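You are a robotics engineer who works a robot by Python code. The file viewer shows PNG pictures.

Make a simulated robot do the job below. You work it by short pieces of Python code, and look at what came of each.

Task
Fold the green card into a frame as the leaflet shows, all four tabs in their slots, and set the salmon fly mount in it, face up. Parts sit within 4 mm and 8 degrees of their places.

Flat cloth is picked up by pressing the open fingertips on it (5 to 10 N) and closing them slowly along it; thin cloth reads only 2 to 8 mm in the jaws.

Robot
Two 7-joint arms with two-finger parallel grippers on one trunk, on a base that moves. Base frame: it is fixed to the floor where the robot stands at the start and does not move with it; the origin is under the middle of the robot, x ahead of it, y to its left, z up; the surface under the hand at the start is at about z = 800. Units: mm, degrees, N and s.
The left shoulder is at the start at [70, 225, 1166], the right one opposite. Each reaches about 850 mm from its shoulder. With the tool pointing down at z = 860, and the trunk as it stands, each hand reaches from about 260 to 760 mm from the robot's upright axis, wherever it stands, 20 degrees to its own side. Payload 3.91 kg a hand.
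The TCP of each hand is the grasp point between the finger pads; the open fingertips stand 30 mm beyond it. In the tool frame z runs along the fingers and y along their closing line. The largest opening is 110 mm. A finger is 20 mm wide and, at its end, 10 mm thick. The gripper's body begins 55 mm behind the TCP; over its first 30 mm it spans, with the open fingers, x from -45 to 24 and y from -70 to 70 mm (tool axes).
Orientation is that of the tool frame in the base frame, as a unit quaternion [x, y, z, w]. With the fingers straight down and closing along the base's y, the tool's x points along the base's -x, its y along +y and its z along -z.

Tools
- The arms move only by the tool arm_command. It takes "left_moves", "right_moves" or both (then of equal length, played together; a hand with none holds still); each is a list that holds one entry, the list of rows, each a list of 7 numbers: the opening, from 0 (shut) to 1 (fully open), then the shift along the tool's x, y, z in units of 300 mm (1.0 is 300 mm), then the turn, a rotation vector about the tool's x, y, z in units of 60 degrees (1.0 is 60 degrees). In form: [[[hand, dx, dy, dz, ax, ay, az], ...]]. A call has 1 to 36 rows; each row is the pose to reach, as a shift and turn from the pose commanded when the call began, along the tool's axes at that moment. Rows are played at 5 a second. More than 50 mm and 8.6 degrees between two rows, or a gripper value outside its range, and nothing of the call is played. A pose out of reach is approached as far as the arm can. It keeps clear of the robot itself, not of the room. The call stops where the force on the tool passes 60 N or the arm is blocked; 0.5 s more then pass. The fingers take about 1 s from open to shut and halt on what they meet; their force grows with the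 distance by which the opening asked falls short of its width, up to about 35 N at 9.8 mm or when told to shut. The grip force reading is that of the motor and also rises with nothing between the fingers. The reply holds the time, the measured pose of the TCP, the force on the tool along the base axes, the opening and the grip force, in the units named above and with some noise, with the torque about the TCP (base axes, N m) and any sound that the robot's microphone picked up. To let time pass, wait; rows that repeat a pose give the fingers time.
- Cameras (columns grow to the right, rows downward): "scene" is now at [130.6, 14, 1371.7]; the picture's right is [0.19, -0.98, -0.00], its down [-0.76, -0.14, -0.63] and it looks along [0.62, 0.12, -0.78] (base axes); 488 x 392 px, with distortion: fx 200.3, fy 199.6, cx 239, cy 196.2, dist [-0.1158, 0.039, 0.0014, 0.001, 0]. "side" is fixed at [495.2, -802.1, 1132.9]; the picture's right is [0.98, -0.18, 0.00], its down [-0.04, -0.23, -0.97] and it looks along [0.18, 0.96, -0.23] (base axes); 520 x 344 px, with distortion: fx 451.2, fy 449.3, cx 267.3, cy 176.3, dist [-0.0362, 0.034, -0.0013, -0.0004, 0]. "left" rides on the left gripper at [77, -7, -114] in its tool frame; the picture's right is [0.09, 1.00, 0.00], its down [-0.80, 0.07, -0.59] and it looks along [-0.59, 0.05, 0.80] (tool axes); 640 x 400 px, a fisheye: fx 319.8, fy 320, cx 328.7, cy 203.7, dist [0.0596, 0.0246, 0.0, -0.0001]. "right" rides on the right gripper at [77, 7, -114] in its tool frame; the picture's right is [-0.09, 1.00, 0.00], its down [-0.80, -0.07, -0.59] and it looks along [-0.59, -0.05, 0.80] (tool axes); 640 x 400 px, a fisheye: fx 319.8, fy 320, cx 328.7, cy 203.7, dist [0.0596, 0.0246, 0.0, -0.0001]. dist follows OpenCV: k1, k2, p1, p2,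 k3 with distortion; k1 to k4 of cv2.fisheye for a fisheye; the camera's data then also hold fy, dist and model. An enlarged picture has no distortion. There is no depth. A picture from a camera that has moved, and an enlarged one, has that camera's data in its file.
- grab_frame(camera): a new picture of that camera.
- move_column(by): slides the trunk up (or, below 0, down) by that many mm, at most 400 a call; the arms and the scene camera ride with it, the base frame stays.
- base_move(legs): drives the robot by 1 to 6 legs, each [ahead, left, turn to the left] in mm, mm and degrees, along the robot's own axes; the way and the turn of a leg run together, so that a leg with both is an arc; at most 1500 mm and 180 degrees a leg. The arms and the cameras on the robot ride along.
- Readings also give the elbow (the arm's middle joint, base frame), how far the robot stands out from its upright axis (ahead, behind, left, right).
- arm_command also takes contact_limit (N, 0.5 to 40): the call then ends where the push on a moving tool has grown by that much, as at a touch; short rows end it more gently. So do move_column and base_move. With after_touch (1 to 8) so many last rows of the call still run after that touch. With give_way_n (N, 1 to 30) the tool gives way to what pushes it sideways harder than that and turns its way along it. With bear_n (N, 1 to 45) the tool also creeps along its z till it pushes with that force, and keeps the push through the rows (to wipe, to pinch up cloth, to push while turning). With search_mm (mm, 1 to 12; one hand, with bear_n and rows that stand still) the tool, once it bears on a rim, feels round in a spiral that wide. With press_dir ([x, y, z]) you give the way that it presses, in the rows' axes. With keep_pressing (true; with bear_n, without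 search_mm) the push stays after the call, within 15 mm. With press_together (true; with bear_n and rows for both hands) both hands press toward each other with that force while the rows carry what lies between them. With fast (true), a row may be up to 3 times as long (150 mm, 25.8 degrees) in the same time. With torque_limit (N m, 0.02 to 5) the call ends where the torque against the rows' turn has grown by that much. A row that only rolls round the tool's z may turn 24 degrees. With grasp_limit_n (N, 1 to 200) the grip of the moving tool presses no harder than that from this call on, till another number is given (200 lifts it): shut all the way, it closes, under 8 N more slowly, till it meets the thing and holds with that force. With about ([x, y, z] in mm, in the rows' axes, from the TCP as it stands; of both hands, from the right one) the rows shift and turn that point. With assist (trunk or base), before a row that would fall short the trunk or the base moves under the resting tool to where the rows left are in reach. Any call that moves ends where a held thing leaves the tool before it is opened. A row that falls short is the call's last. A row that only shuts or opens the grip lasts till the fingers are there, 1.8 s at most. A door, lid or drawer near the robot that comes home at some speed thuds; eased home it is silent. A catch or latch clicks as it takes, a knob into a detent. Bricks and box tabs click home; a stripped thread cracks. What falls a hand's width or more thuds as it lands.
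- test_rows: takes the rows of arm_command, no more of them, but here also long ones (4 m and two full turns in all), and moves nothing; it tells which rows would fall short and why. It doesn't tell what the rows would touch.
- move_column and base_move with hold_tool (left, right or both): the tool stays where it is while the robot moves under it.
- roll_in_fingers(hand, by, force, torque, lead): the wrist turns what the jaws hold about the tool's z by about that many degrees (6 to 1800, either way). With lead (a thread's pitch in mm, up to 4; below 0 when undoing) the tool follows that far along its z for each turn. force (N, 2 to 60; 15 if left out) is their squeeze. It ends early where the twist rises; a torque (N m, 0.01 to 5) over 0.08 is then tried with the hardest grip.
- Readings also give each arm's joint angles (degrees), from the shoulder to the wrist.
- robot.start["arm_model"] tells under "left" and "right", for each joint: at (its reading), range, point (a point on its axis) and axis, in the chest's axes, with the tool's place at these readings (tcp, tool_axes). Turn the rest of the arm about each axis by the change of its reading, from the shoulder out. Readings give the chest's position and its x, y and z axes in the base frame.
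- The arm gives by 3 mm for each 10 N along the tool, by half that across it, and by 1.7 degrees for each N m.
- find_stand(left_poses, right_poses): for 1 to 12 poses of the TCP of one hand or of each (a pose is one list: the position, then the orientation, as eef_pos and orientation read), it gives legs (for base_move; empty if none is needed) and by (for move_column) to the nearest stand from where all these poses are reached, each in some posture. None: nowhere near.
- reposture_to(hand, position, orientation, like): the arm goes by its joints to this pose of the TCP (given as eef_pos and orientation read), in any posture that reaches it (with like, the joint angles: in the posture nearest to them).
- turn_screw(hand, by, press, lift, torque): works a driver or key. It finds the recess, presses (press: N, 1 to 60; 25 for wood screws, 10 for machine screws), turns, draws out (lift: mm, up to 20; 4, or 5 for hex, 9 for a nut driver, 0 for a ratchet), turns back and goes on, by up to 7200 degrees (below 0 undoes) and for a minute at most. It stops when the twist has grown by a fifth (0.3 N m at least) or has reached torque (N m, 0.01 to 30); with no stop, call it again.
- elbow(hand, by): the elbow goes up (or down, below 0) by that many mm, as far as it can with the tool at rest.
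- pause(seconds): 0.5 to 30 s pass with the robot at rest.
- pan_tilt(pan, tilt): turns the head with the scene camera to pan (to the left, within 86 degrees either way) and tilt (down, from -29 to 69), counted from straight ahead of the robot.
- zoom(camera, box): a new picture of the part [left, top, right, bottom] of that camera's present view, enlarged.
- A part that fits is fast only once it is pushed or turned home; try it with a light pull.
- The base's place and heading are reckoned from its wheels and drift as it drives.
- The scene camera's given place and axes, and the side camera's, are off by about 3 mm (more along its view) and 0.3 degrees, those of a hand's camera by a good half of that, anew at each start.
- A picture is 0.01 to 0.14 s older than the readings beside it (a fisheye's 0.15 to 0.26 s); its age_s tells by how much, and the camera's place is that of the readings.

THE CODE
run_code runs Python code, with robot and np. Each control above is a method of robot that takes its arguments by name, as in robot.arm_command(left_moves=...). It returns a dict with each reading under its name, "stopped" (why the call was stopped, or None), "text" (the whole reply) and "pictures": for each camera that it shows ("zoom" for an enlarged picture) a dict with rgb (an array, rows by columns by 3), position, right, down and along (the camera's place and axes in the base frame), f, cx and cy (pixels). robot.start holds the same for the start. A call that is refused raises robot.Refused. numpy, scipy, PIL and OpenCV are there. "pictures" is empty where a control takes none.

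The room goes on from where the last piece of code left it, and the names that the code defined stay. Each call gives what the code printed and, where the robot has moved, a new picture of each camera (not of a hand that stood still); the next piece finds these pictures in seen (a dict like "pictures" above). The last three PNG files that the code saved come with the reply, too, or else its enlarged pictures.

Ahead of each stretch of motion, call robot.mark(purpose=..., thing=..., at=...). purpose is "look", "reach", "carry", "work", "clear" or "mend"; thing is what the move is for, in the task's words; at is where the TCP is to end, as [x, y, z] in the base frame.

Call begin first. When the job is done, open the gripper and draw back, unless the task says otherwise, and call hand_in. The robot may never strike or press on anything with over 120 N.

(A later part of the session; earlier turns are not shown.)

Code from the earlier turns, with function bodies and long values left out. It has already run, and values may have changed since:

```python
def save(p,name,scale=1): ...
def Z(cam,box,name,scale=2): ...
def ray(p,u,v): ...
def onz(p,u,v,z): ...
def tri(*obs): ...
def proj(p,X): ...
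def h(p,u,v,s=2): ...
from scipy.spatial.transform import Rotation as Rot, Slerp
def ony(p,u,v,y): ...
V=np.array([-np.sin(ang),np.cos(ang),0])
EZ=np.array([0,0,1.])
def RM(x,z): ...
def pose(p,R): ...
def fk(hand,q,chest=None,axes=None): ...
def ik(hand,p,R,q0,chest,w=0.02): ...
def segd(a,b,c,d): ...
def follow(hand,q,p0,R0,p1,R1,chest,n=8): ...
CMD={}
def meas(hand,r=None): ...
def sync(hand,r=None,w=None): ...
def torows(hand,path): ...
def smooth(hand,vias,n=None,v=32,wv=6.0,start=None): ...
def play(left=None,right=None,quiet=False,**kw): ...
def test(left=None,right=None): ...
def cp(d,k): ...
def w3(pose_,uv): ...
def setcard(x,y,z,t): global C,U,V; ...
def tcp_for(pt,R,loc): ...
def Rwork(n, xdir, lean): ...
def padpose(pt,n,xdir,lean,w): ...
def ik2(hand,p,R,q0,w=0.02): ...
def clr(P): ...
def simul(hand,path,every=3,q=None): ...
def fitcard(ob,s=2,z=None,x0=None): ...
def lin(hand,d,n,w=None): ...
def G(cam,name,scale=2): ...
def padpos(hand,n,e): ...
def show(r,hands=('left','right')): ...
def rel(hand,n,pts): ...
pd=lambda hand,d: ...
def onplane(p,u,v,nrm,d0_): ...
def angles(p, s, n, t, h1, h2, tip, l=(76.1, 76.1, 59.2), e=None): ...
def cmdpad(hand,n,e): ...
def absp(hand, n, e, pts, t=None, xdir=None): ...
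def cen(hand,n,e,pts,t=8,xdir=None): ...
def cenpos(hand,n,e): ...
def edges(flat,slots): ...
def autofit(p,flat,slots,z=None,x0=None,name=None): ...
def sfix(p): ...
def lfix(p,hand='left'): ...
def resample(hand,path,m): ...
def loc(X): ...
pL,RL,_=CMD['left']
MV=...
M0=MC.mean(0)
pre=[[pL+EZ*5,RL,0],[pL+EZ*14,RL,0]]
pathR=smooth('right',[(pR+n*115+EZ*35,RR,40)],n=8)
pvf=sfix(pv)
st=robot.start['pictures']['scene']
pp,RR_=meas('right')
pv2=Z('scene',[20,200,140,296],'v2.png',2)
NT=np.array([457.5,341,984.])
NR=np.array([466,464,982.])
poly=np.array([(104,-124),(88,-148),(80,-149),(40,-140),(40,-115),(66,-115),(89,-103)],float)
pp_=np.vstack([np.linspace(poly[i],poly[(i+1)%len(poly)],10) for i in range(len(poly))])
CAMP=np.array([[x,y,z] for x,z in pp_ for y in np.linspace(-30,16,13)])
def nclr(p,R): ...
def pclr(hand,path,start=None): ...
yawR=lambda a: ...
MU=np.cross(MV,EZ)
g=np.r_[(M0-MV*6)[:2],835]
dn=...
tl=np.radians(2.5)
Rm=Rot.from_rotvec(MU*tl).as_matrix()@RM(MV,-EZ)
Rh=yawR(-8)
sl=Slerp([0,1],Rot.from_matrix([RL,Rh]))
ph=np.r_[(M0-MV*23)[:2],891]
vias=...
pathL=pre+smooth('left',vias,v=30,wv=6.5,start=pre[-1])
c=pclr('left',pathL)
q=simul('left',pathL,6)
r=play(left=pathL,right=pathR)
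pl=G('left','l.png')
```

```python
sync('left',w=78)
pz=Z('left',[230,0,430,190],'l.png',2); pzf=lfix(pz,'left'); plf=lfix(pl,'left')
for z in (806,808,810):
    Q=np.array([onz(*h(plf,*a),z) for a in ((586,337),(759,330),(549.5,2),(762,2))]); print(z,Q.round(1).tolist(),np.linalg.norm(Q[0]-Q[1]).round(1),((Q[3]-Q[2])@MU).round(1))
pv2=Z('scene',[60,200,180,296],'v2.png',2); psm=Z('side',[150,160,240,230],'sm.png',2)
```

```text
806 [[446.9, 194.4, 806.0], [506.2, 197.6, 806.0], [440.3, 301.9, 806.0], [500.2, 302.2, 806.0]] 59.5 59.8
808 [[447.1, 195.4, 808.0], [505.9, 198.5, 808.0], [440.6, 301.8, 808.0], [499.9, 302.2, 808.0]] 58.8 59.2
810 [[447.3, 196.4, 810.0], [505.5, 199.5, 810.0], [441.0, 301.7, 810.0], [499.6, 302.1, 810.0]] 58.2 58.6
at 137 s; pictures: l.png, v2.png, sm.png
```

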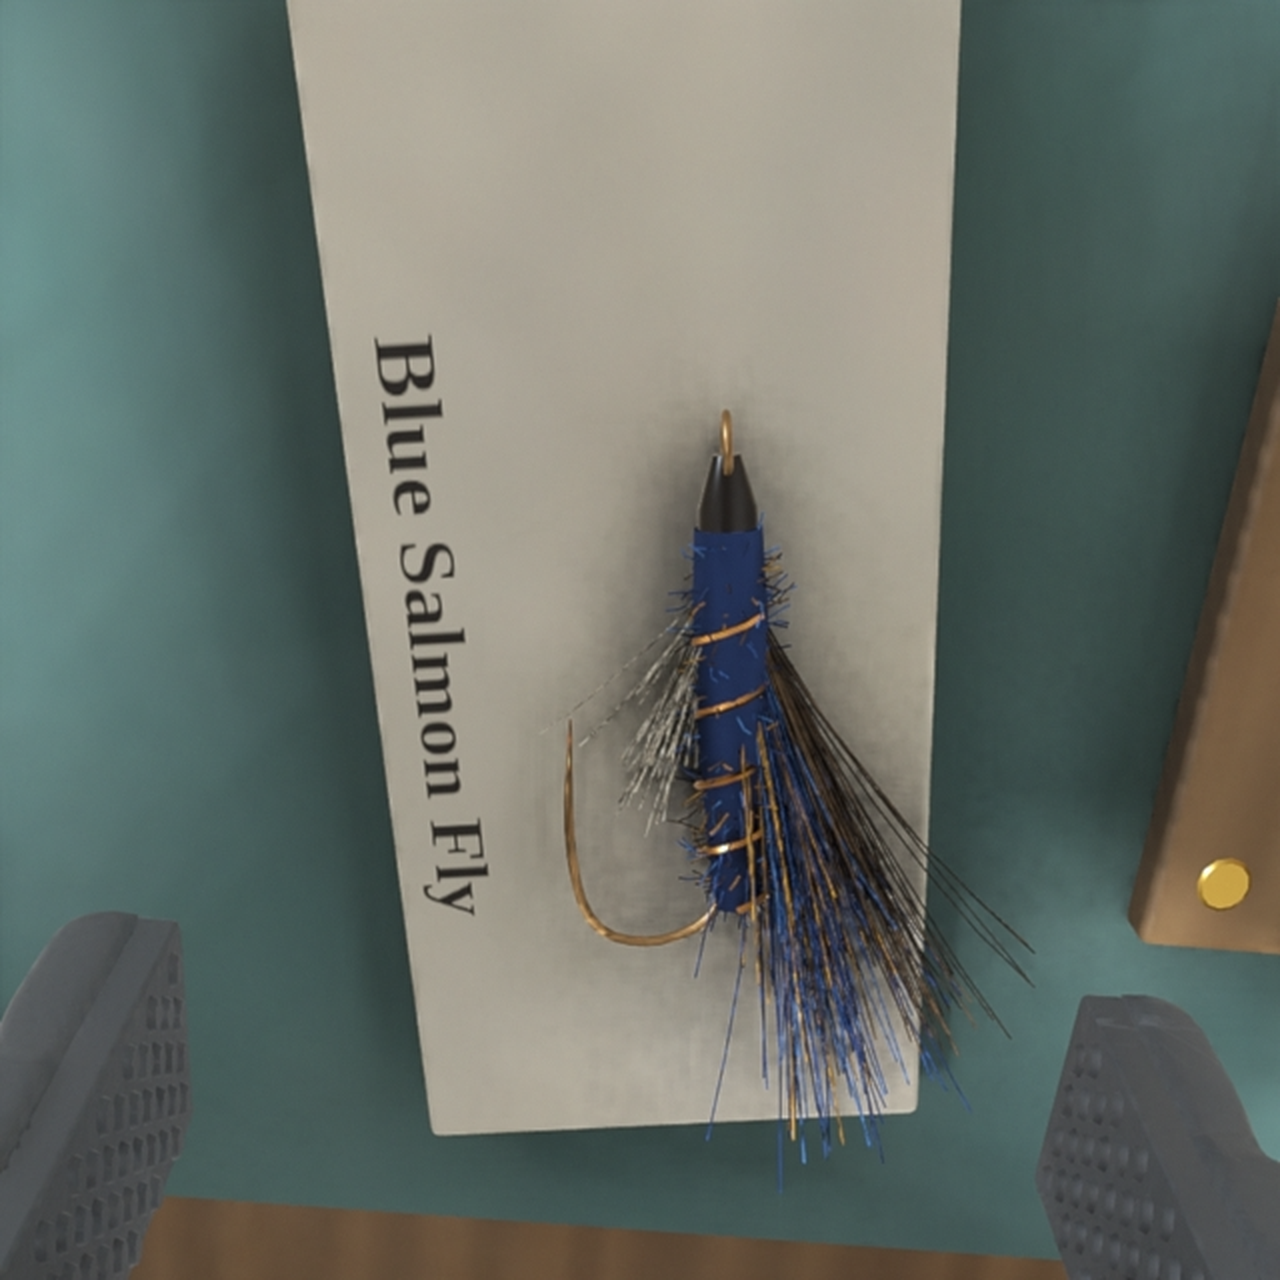

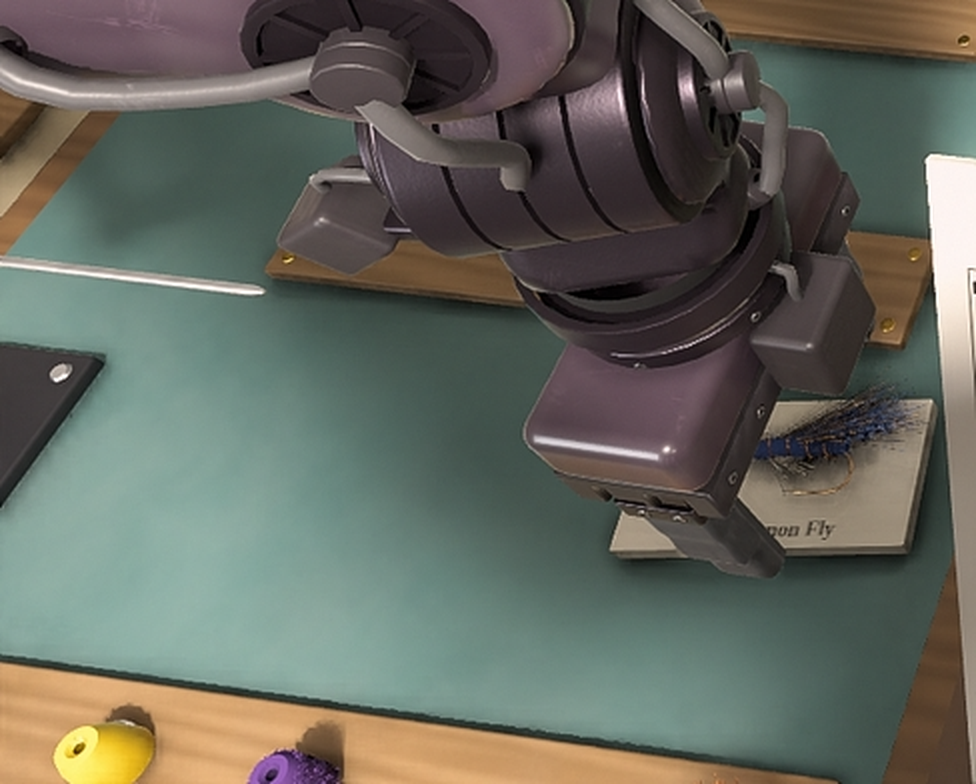

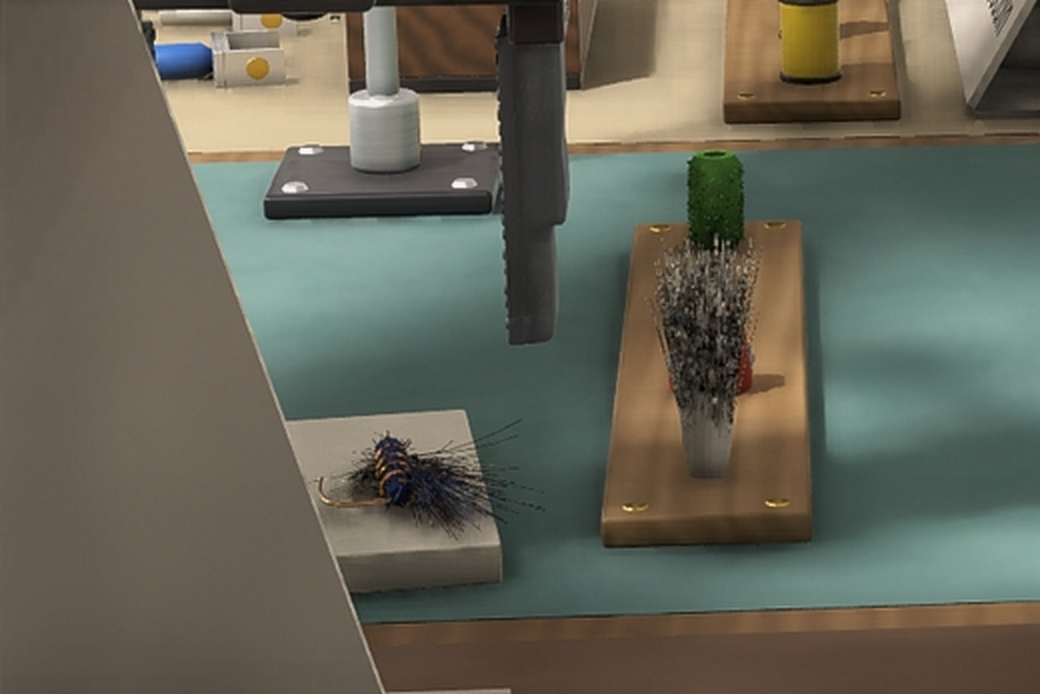

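```python
psmf=sfix(psm); p_,R_=meas('left')
F=p_+R_@[-10,40.2,30]; Fs=ony(*h(psmf,509,344),F[1]); print('finger',F,Fs)
for z in (807,808,809):
    Q=np.array([onz(*h(pzf,*a),z) for a in ((432,1135),(916,1111),(287,0),(961,0))])
    d=(Q[2]-Q[0])/np.linalg.norm(Q[2]-Q[0])+(Q[3]-Q[1])/np.linalg.norm(Q[3]-Q[1]); d/=np.linalg.norm(d)
    T=ony(*h(psmf,501,546),Q[1][1]); B=ony(*h(psmf,502,582),Q[1][1])
    print(z,Q.round(1).tolist(),'w %.1f %.1f'%(np.linalg.norm(Q[0]-Q[1]),(Q[3]-Q[2])@np.cross(d,EZ)),'yaw %.1f'%np.degrees(np.arctan2(d[1],d[0])),'top',T+F-Fs,'bot',B+F-Fs, 'centre',(Q[0]+Q[1])/2+d*56.6)
print('fibre',onz(*h(pzf,928,845),815))
```

```text
finger [509.5 214.1 852.5] [509.  214.1 853.1]
807 [[447.1, 194.5, 807.0], [506.2, 198.2, 807.0], [440.5, 306.1, 807.0], [499.9, 306.5, 807.0]] w 59.2 59.3 yaw 93.4 top [505.7 198.2 808.5] bot [505.6 198.2 799.8] centre [473.3 252.9 807. ]
808 [[447.2, 195.1, 808.0], [506.0, 198.7, 808.0], [440.6, 306.0, 808.0], [499.7, 306.4, 808.0]] w 58.9 59.0 yaw 93.4 top [505.7 198.7 808.4] bot [505.6 198.7 799.6] centre [473.3 253.4 808. ]
809 [[447.3, 195.6, 809.0], [505.8, 199.2, 809.0], [440.8, 306.0, 809.0], [499.6, 306.4, 809.0]] w 58.6 58.7 yaw 93.4 top [505.7 199.2 808.2] bot [505.6 199.2 799.5] centre [473.3 253.9 809. ]
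fibre [503.  233.6 815. ]
at 137 s; pictures: none, as the robot has not moved
```

```python
M0=np.array([473.3,253.4,808.]); a=np.radians(93.4); MV=np.array([np.cos(a),np.sin(a),0]); MU=np.cross(MV,EZ)
Rm=Rot.from_rotvec(MU*np.radians(3)).as_matrix()@RM(MV,-EZ)
tipg=M0-MV*6-EZ*3.5; g=tcp_for(tipg,Rm,[0,0,30])
dn=smooth('left',[(g-MV*17+EZ*25,yawR(-7),78),(g-MV*7+EZ*10,yawR(-2),76),(g,Rm,72)],v=8)
c=pclr('left',dn); print(c,g); simul('left',dn,3); assert c.min()>10
robot.mark(purpose='reach',thing='salmon fly mount',at=[float(v) for v in g])
r=play(left=dn,contact_limit=4)
p_,R_=meas('left'); print(p_-g,np.degrees(Rot.from_matrix(R_@Rm.T).as_rotvec()))
pz=Z('left',[200,0,460,220],'l.png',2); pv2=Z('scene',[60,200,180,296],'v2.png',2); psm=Z('side',[150,180,237,238],'sm.png',2)
```

```text
[27. 22. 16. 12.  9.  9.  9.  9.] [473.7 245.8 834.5]
left 2 [474. 228. 865.] err 0.0 [ 123.   71. -136.  141.  -76.   -5.   69.] j5 [ 480.  216. 1129.] clr 97 cam 195
left 5 [474. 240. 843.] err 0.0 [ 120.   73. -138.  138.  -74.   -9.   70.] j5 [ 486.  231. 1107.] clr 110 cam 214
left 7 [474. 246. 834.] err 0.0 [ 119.   75. -139.  137.  -73.  -11.   70.] j5 [ 487.  238. 1098.] clr 117 cam 223
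Traceback (most recent call last):
  File "code101", line 5, in <module>
    c=pclr('left',dn); print(c,g); simul('left',dn,3); assert c.min()>10
                                                              ^^^^^^^^^^
AssertionError
at 137 s; pictures: none, as the robot has not moved
```

```python
tipg=M0-MV*8-EZ*3.5; g=tcp_for(tipg,Rm,[0,0,30])
dn=smooth('left',[(g-MV*17+EZ*25,yawR(-7),78),(g-MV*7+EZ*10,yawR(-2),76),(g,Rm,72)],v=8)
c=pclr('left',dn); print(c,g); assert c.min()>9.5
robot.mark(purpose='reach',thing='salmon fly mount',at=[float(v) for v in g])
r=play(left=dn,contact_limit=4)
p_,R_=meas('left'); print(p_-g,np.degrees(Rot.from_matrix(R_@Rm.T).as_rotvec()))
pz=Z('left',[200,0,460,220],'l.png',2); pv2=Z('scene',[60,200,180,296],'v2.png',2); psm=Z('side',[150,180,237,238],'sm.png',2)
```

```text
[27. 22. 17. 14. 11. 10. 11. 11.] [473.9 243.8 834.5]
left [473.6 244.1 836.2] F(uvz) [ 0.5 -0.3 -1.1] mean None open 73.2 0.1
right [ 611.4 -235.8  924.9] F(uvz) [-0.5 -0.3  0.8] mean None open 39.3 0.0
t 140.0 stopped  []
[-0.3  0.3  1.7] [-0.1  0.1 -0.2]
at 140 s; pictures: scene, left, side, l.png, v2.png, sm.png
```

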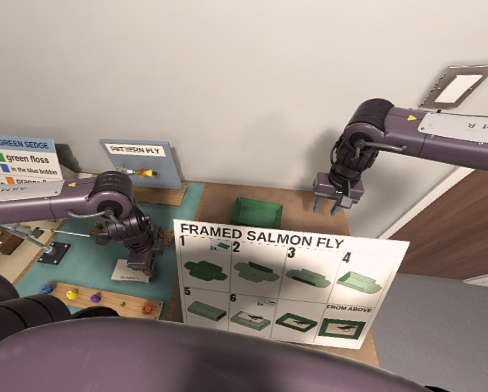

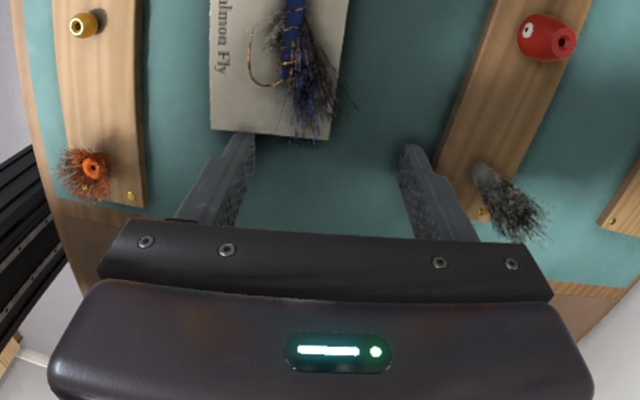

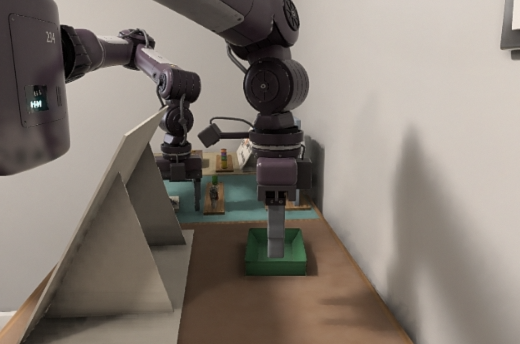

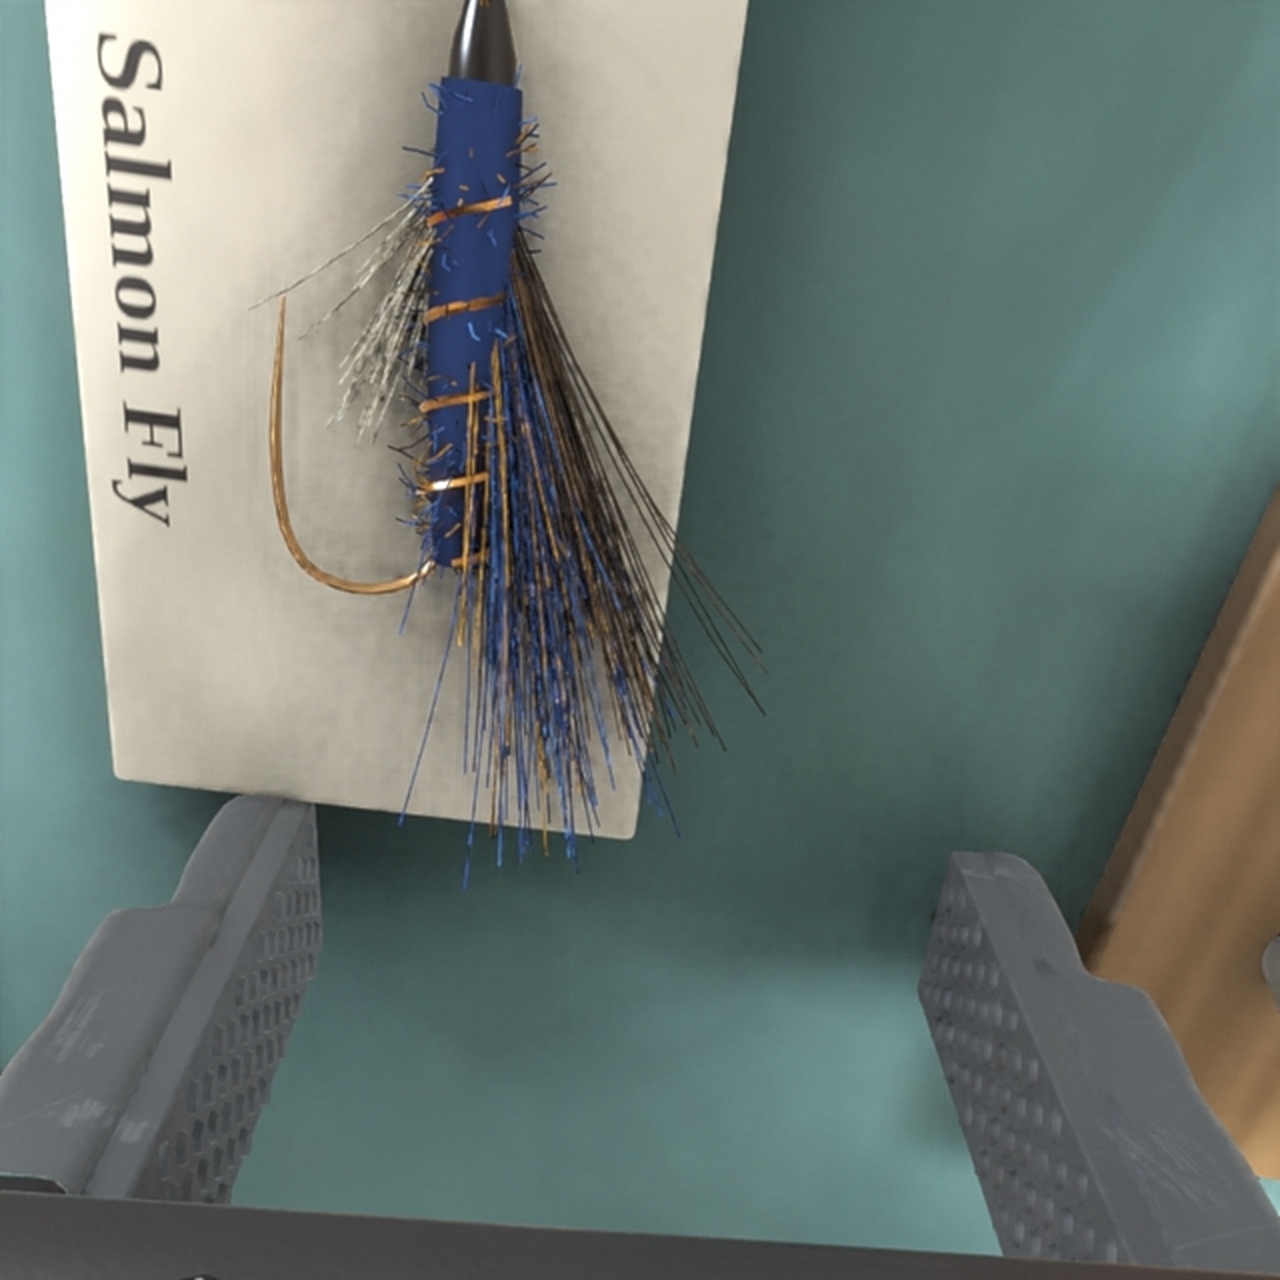

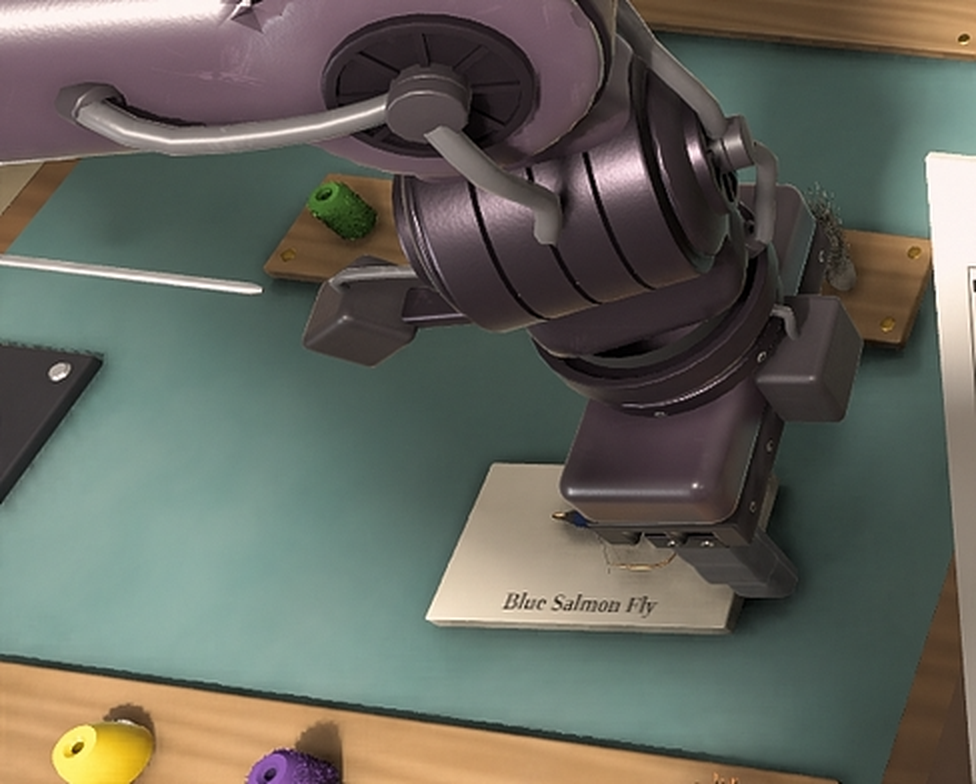

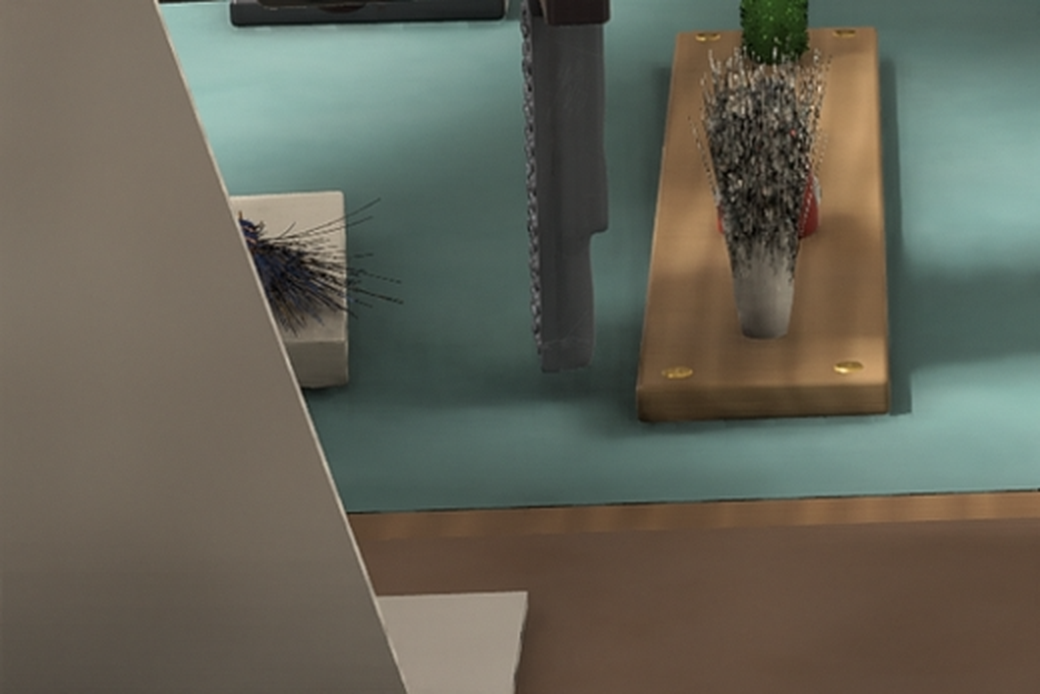

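```python
pzf=lfix(pz,'left'); psmf=sfix(psm); p_,R_=meas('left')
print([l for l in r['text'].split('\n') if 'heard' in l])
F=p_+R_@[-10,37.6,30]; Fs=ony(*h(psmf,542,372),F[1]); print('finger',F,Fs)
for z in (807,808,809,810):
    Q=np.array([onz(*h(pzf,*a),z) for a in ((115,778),(635,839),(46,0),(747,0))])
    d=(Q[2]-Q[0])/np.linalg.norm(Q[2]-Q[0])+(Q[3]-Q[1])/np.linalg.norm(Q[3]-Q[1]); d/=np.linalg.norm(d)
    T=ony(*h(psmf,347,340),Q[1][1]); B=ony(*h(psmf,347,384),Q[1][1])
    print(z,Q.round(1).tolist(),'w %.1f %.1f'%(np.linalg.norm(Q[0]-Q[1]),(Q[3]-Q[2])@np.cross(d,EZ)),'yaw %.1f'%np.degrees(np.arctan2(d[1],d[0])),'top',T+F-Fs,'bot',B+F-Fs, 'centre',(Q[0]+Q[1])/2+d*56.6)
print('scene',[onz(*h(pv2,*a),808.5) for a in ((489,463),(427,619),(729,626))])
pl=G('left','l.png'); plf=lfix(pl,'left')
print('near rack',[onz(*h(plf,*a),808) for a in ((272,10),(280,405))])
pv3=Z('scene',[70,210,150,274],'v3.png',2); pv4=Z('side',[140,100,227,158],'v4.png',2)
import PIL.Image, PIL.ImageDraw
def overlay(p,name,pts,s=2,col='red'):
    im=PIL.Image.open(name).convert('RGB'); dr=PIL.ImageDraw.Draw(im)
    for u,v in proj(p,pts): dr.ellipse([(u+.5)*s-2,(v+.5)*s-2,(u+.5)*s+2,(v+.5)*s+2],fill=col)
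    im.save(name)
for y,col in ((-20,'red'),(-30,'yellow'),(6,'cyan')):
    overlay(pv3,'v3.png',[p_+R_@[x,y,z]-[3,3.9,0] for x,z in ((103,-124),(82,-141),(90,-106))],col=col)
```

```text
[]
finger [511.6 237.7 805.7] [511.2 237.7 806. ]
807 [[414.3, 252.5, 807.0], [474.5, 253.5, 807.0], [413.2, 322.3, 807.0], [473.1, 330.9, 807.0]] w 60.2 60.1 yaw 91.0 top [473.4 253.5 809.7] bot [473.  253.5 800.4] centre [443.4 309.6 807. ]
808 [[414.7, 252.9, 808.0], [474.4, 253.9, 808.0], [413.6, 322.2, 808.0], [473.1, 330.7, 808.0]] w 59.8 59.6 yaw 91.0 top [473.4 253.9 809.5] bot [473.  253.9 800.3] centre [443.6 310.  808. ]
809 [[415.0, 253.3, 809.0], [474.3, 254.3, 809.0], [413.9, 322.1, 809.0], [473.0, 330.6, 809.0]] w 59.4 59.2 yaw 91.0 top [473.4 254.3 809.4] bot [472.9 254.3 800.2] centre [443.7 310.4 809. ]
810 [[415.3, 253.7, 810.0], [474.3, 254.7, 810.0], [414.2, 322.1, 810.0], [473.0, 330.5, 810.0]] w 59.0 58.8 yaw 91.0 top [473.4 254.7 809.3] bot [472.9 254.7 800. ] centre [443.9 310.8 810. ]
scene [array([468.6, 365.4, 808.5]), array([410. , 362.3, 808.5]), array([412.6, 249.5, 808.5])]
near rack [array([376.9, 312.1, 808. ]), array([365.7, 201.9, 808. ])]
at 140 s; pictures: l.png, v4.png, v3.png
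```

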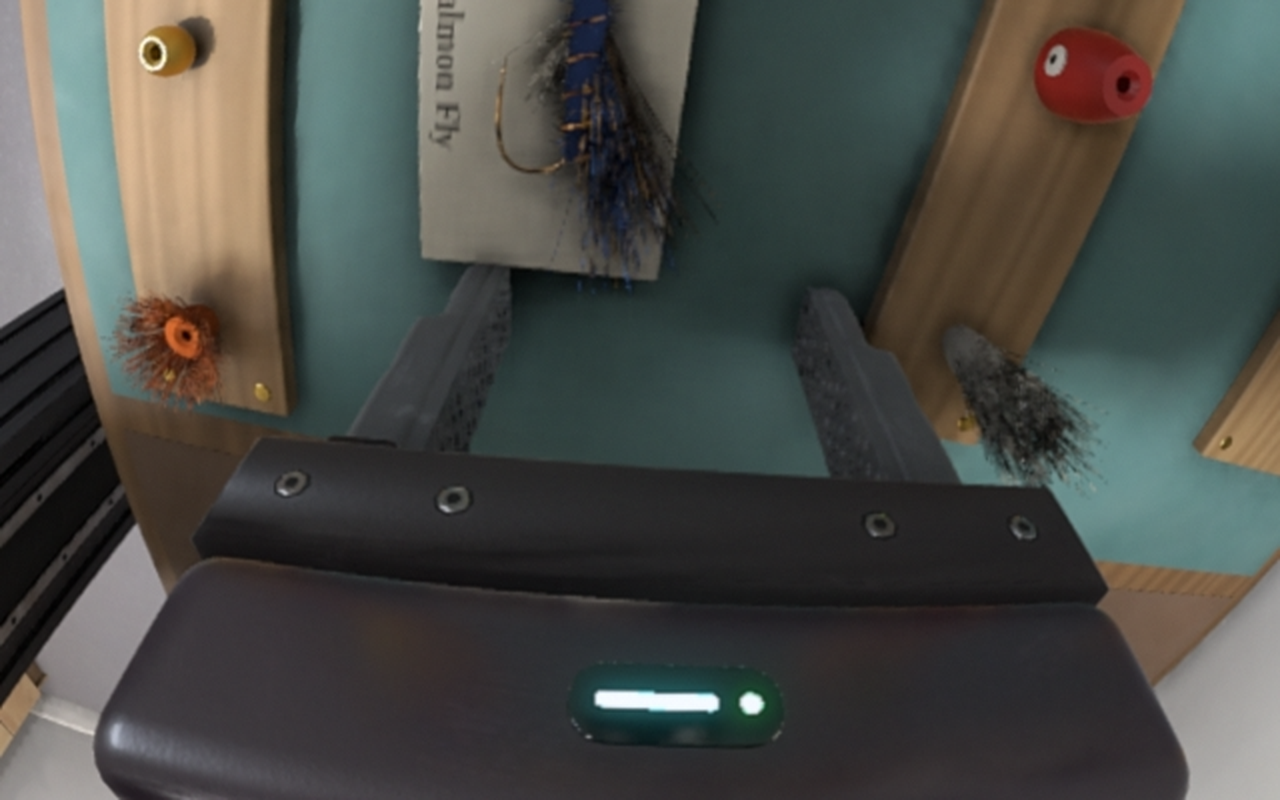

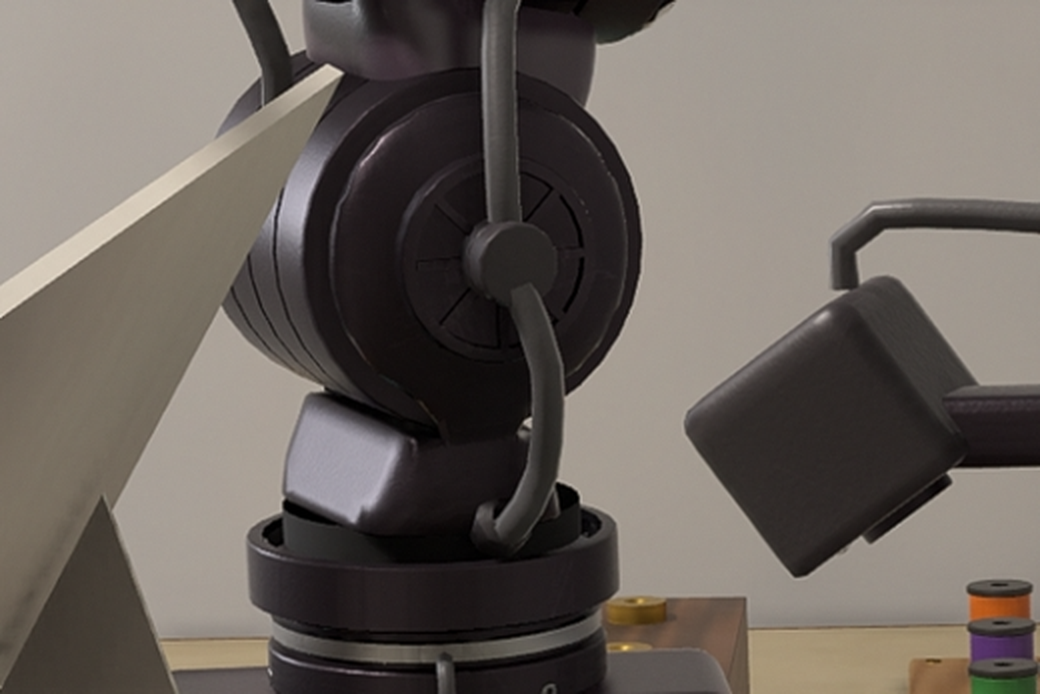

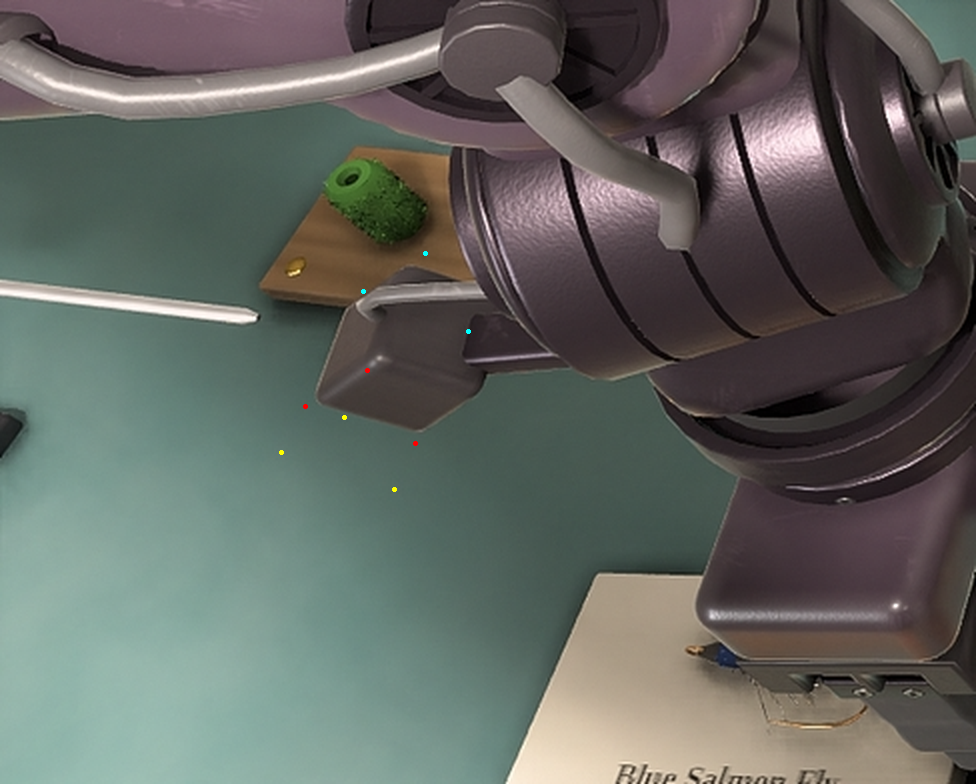

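```python
NT=np.array([458,341.5,984.]); NR=np.array([467,464,982.])
def ring(poly,ys):
    poly=np.array(poly,float); q=np.vstack([np.linspace(poly[i],poly[(i+1)%len(poly)],10) for i in range(len(poly))]); return [[x,y,z] for x,z in q for y in ys]
A_=np.linspace(0,2*np.pi,48)
CAMP=np.array(ring([(104,-124),(82,-142),(68,-128),(35,-128),(35,-118),(68,-118),(89,-104)],np.linspace(-21,5,9))+ring([(88,-138),(88,-149),(40,-145),(35,-135)],(-10,-4))
 +[[36*np.cos(a),36*np.sin(a),z] for a in A_ for z in np.arange(-160,-99,4)]+[[x,40*np.cos(a),-190+40*np.sin(a)] for a in A_ for x in np.arange(-48,49,4)])
M0=np.array([443.8,310.6,809.4]); a=np.radians(91.0); MV=np.array([np.cos(a),np.sin(a),0]); MU=np.cross(MV,EZ)
print('fibres',[((onz(*h(pzf,*a),817)-M0)@np.c_[MU,MV]) for a in ((765,715),(768,672),(677,540))])
tiltR=lambda t:Rot.from_rotvec(MU*np.radians(t)).as_matrix()@RM(MV,-EZ)
def mp(du,dv,dz,t,w): 
    R=tiltR(t); return (tcp_for(M0+MU*du+MV*dv+EZ*dz,R,[0,0,30]),R,w)
print((CMD['left'][0]+CMD['left'][1]@[0,0,30]-M0)@np.c_[MU,MV,EZ])
vias=[mp(25,-70,-3,3,78),mp(8,-71,-3,3,84),mp(1.5,-67,-3,3,86),mp(.5,-45,-3.5,4.5,86),mp(0,-20,-4.5,6,86),mp(0,-11,-4.8,6,78)]
path=smooth('left',vias,v=8)
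print(len(path),pclr('left',path)); simul('left',path,4); test(left=path)
for p,R,w in path: print(((p+R@[10,-w/2,30]-M0)@np.c_[MU,MV,EZ]),end='')
```

```text
fibres [array([ 40.9, -38.3]), array([ 40.4, -33.9]), array([ 29.3, -22.5])]
[ 28.8 -65.7  -4.9]
12 [16. 16. 16. 17. 15. 12.  9.  8.  8.  9. 10. 10.]
left 3 [451. 238. 836.] err 0.0 [ 113.   77. -133.  142.  -76.  -13.   71.] j5 [ 468.  231. 1099.] clr 109 cam 216
left 7 [445. 272. 835.] err 0.0 [ 115.   86. -134.  141.  -81.  -16.   64.] j5 [ 463.  258. 1097.] clr 136 cam 241
left 11 [444. 296. 834.] err 0.0 [ 104.   92. -122.  140.  -84.  -17.   57.] j5 [ 463.  282. 1096.] clr 158 cam 262
every row is in reach
[ -9.4 -58.5  -3.6][-15.2 -60.2  -2.5][-25.4 -60.9  -2.5][-36.  -60.7  -2.5][-41.8 -54.7  -2.5][-42.3 -45.6  -2.5][-42.5 -35.6  -2.7][-42.7 -26.4  -2.9][-42.9 -17.2  -3.3][-42.3  -8.5  -3.5][-39.8  -2.9  -3.7][-39.   -1.1  -3.8]
at 140 s; pictures: scene, side
```

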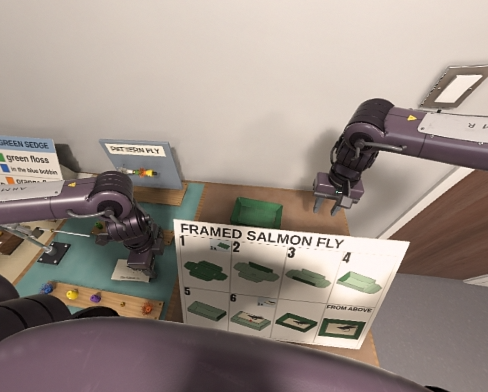

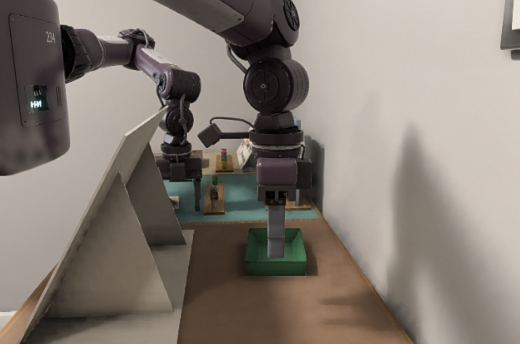

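```python
def mp(du,dv,dz,t,w,yaw=0): 
    R=Rot.from_euler('z',yaw,degrees=True).as_matrix()@tiltR(t); return (tcp_for(M0+MU*du+MV*dv+EZ*dz,R,[0,0,30]),R,w)
vias=[mp(25,-72,-4,3,78,2.4),mp(8,-73,-4,3,84,3),mp(1.5,-68,-4,3,86,3.5),mp(.5,-45,-4.5,4.5,86,3.5),mp(0,-20,-5,6,86,1.2),mp(0,-11,-5.2,6,78,0)]
path=smooth('left',vias,v=8); c=pclr('left',path); print(c); assert c.min()>=9
robot.mark(purpose='mend',thing='salmon fly mount',at=[float(v) for v in path[-1][0]])
r=play(left=path,contact_limit=3)
p_,R_=meas('left'); print(p_-path[-1][0],np.degrees(Rot.from_matrix(R_@path[-1][1].T).as_rotvec()))
pz=Z('left',[200,0,460,220],'l.png',2); pv2=Z('scene',[60,200,180,296],'v2.png',2); psm=Z('side',[150,175,237,233],'sm.png',2)
```

```text
[16. 17. 18. 19. 19. 18. 15. 13. 11. 11. 11. 10. 10.]
left [445.9 297.3 835.3] F(uvz) [-0.1  0.2 -0.6] mean None open 79.5 0.1
right [ 611.3 -235.7  925.1] F(uvz) [-0.4  0.3  0.2] mean None open 39.3 0.1
t 144.2 stopped  []
[1.9 0.8 1.3] [-0.2  0.1 -0.2]
at 144 s; pictures: scene, left, side, l.png, v2.png, sm.png
```

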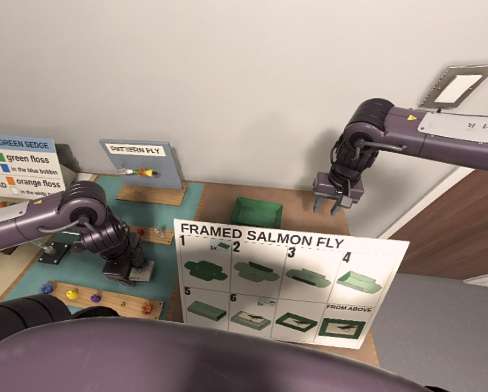

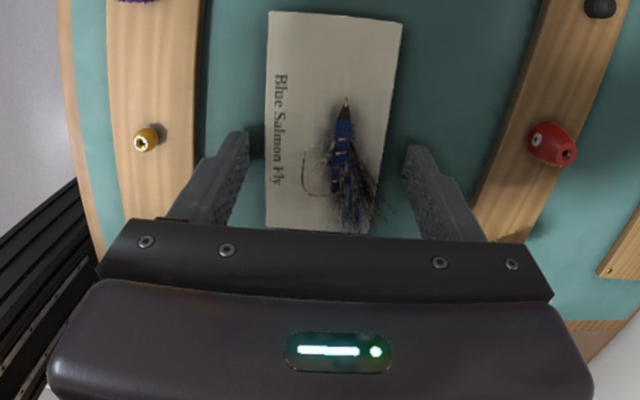

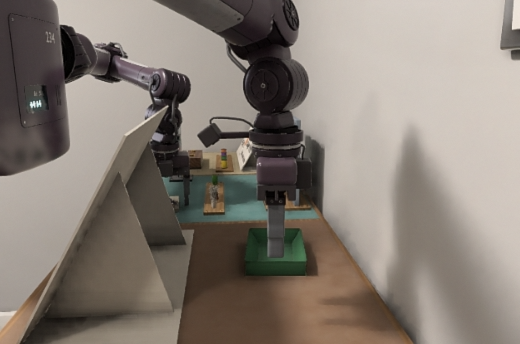

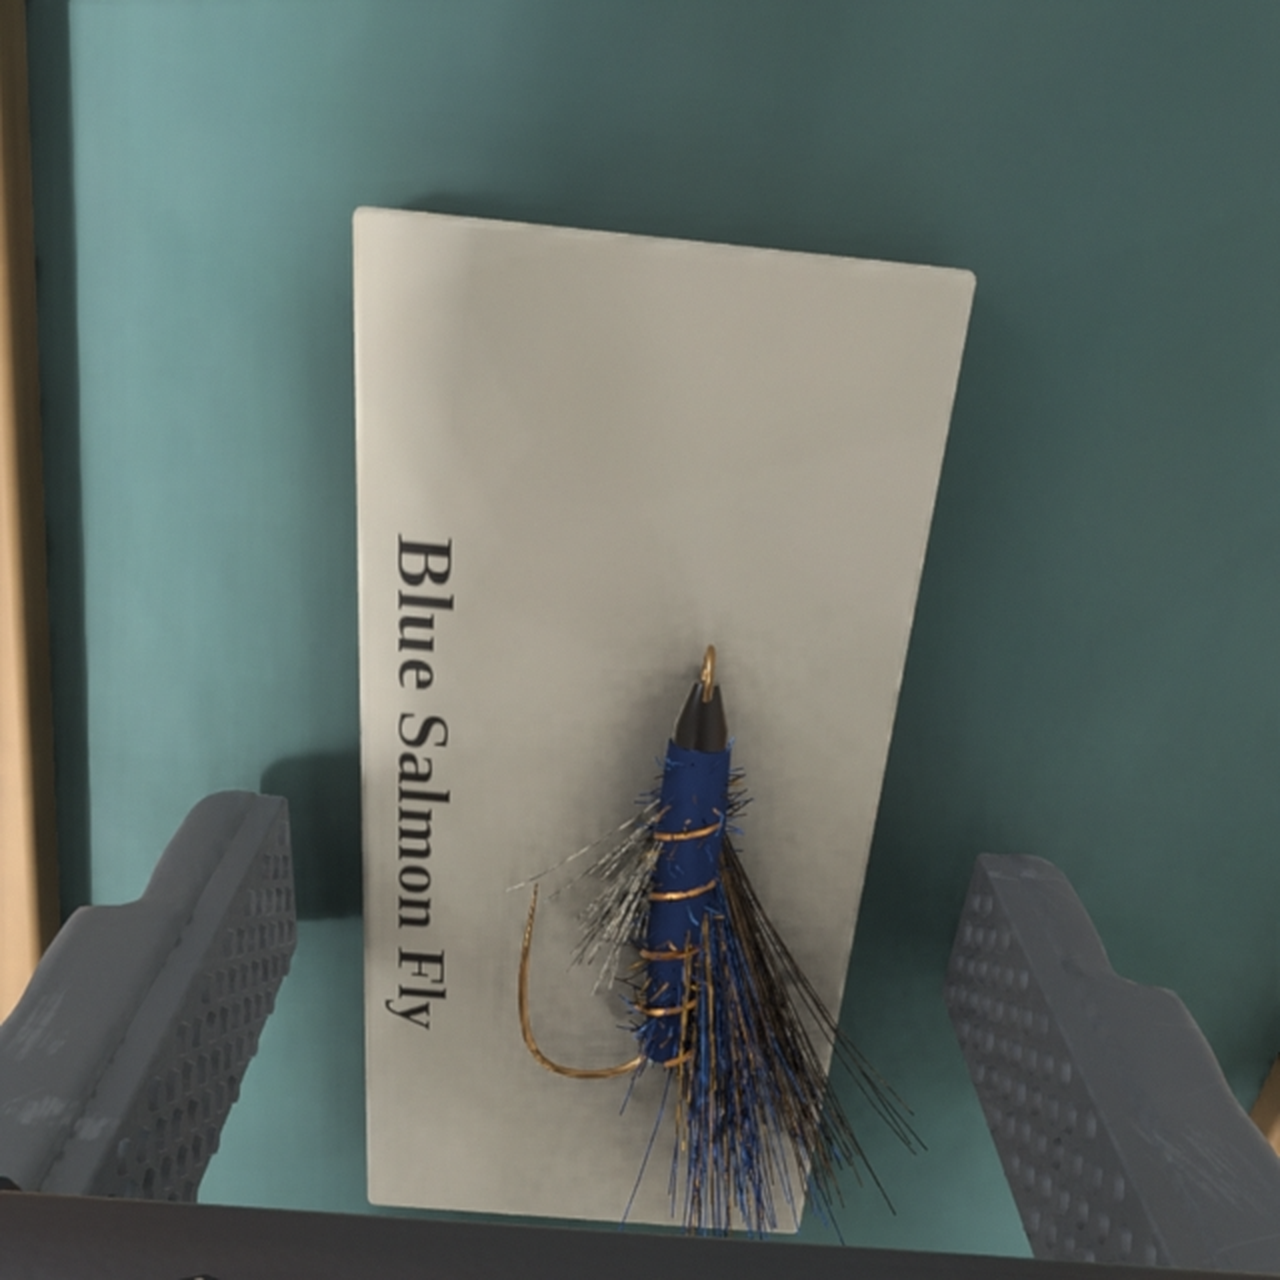

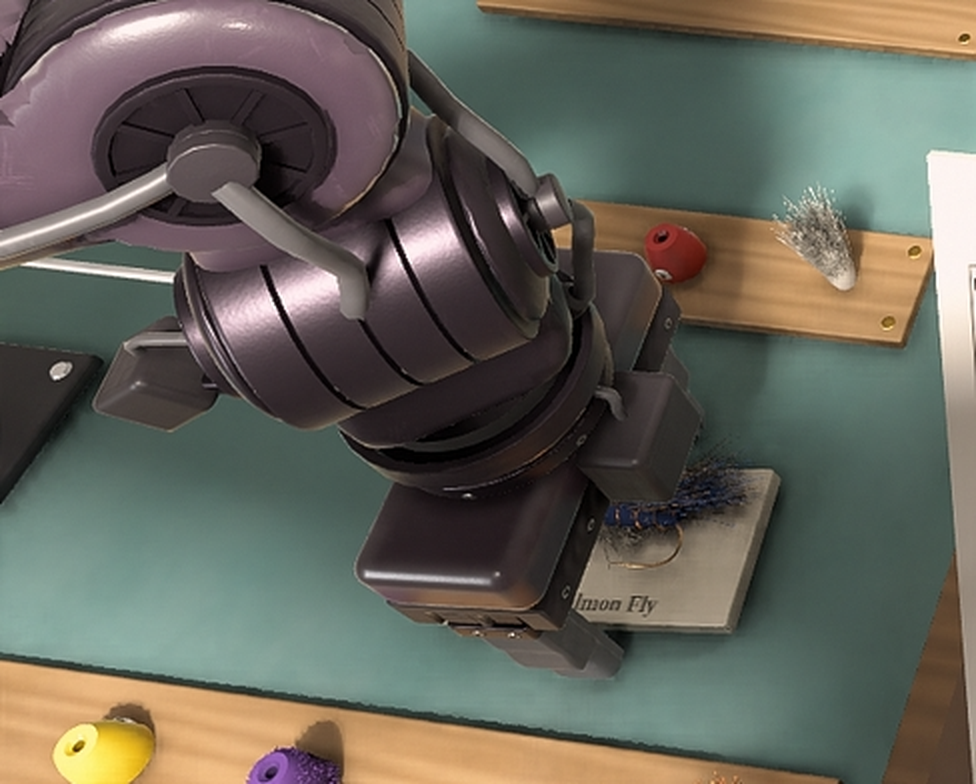

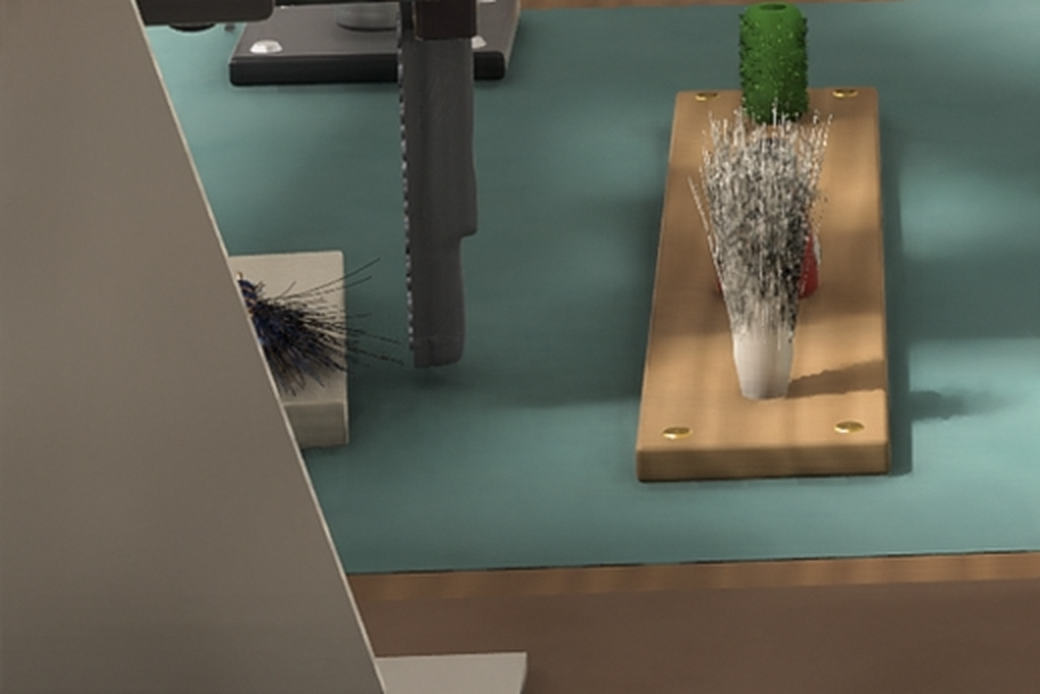

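```python
p,R,w=CMD['left']
path=[[p-EZ*.8,R,66],[p-EZ*.8,R,40]]
robot.mark(purpose='reach',thing='salmon fly mount',at=[float(v) for v in path[-1][0]])
r=play(left=path,grasp_limit_n=13)
pz=Z('left',[200,0,460,220],'l.png',2); psm=Z('side',[150,175,237,233],'sm.png',2)
```

```text
left [445.9 297.2 835.1] F(uvz) [0.1 1.2 0.2] mean None open 58.3 11.0
right [ 611.4 -235.7  924.9] F(uvz) [-0.  -1.   0.9] mean None open 39.3 0.1
t 147.3 stopped  []
at 147 s; pictures: scene, left, side, l.png, sm.png
```

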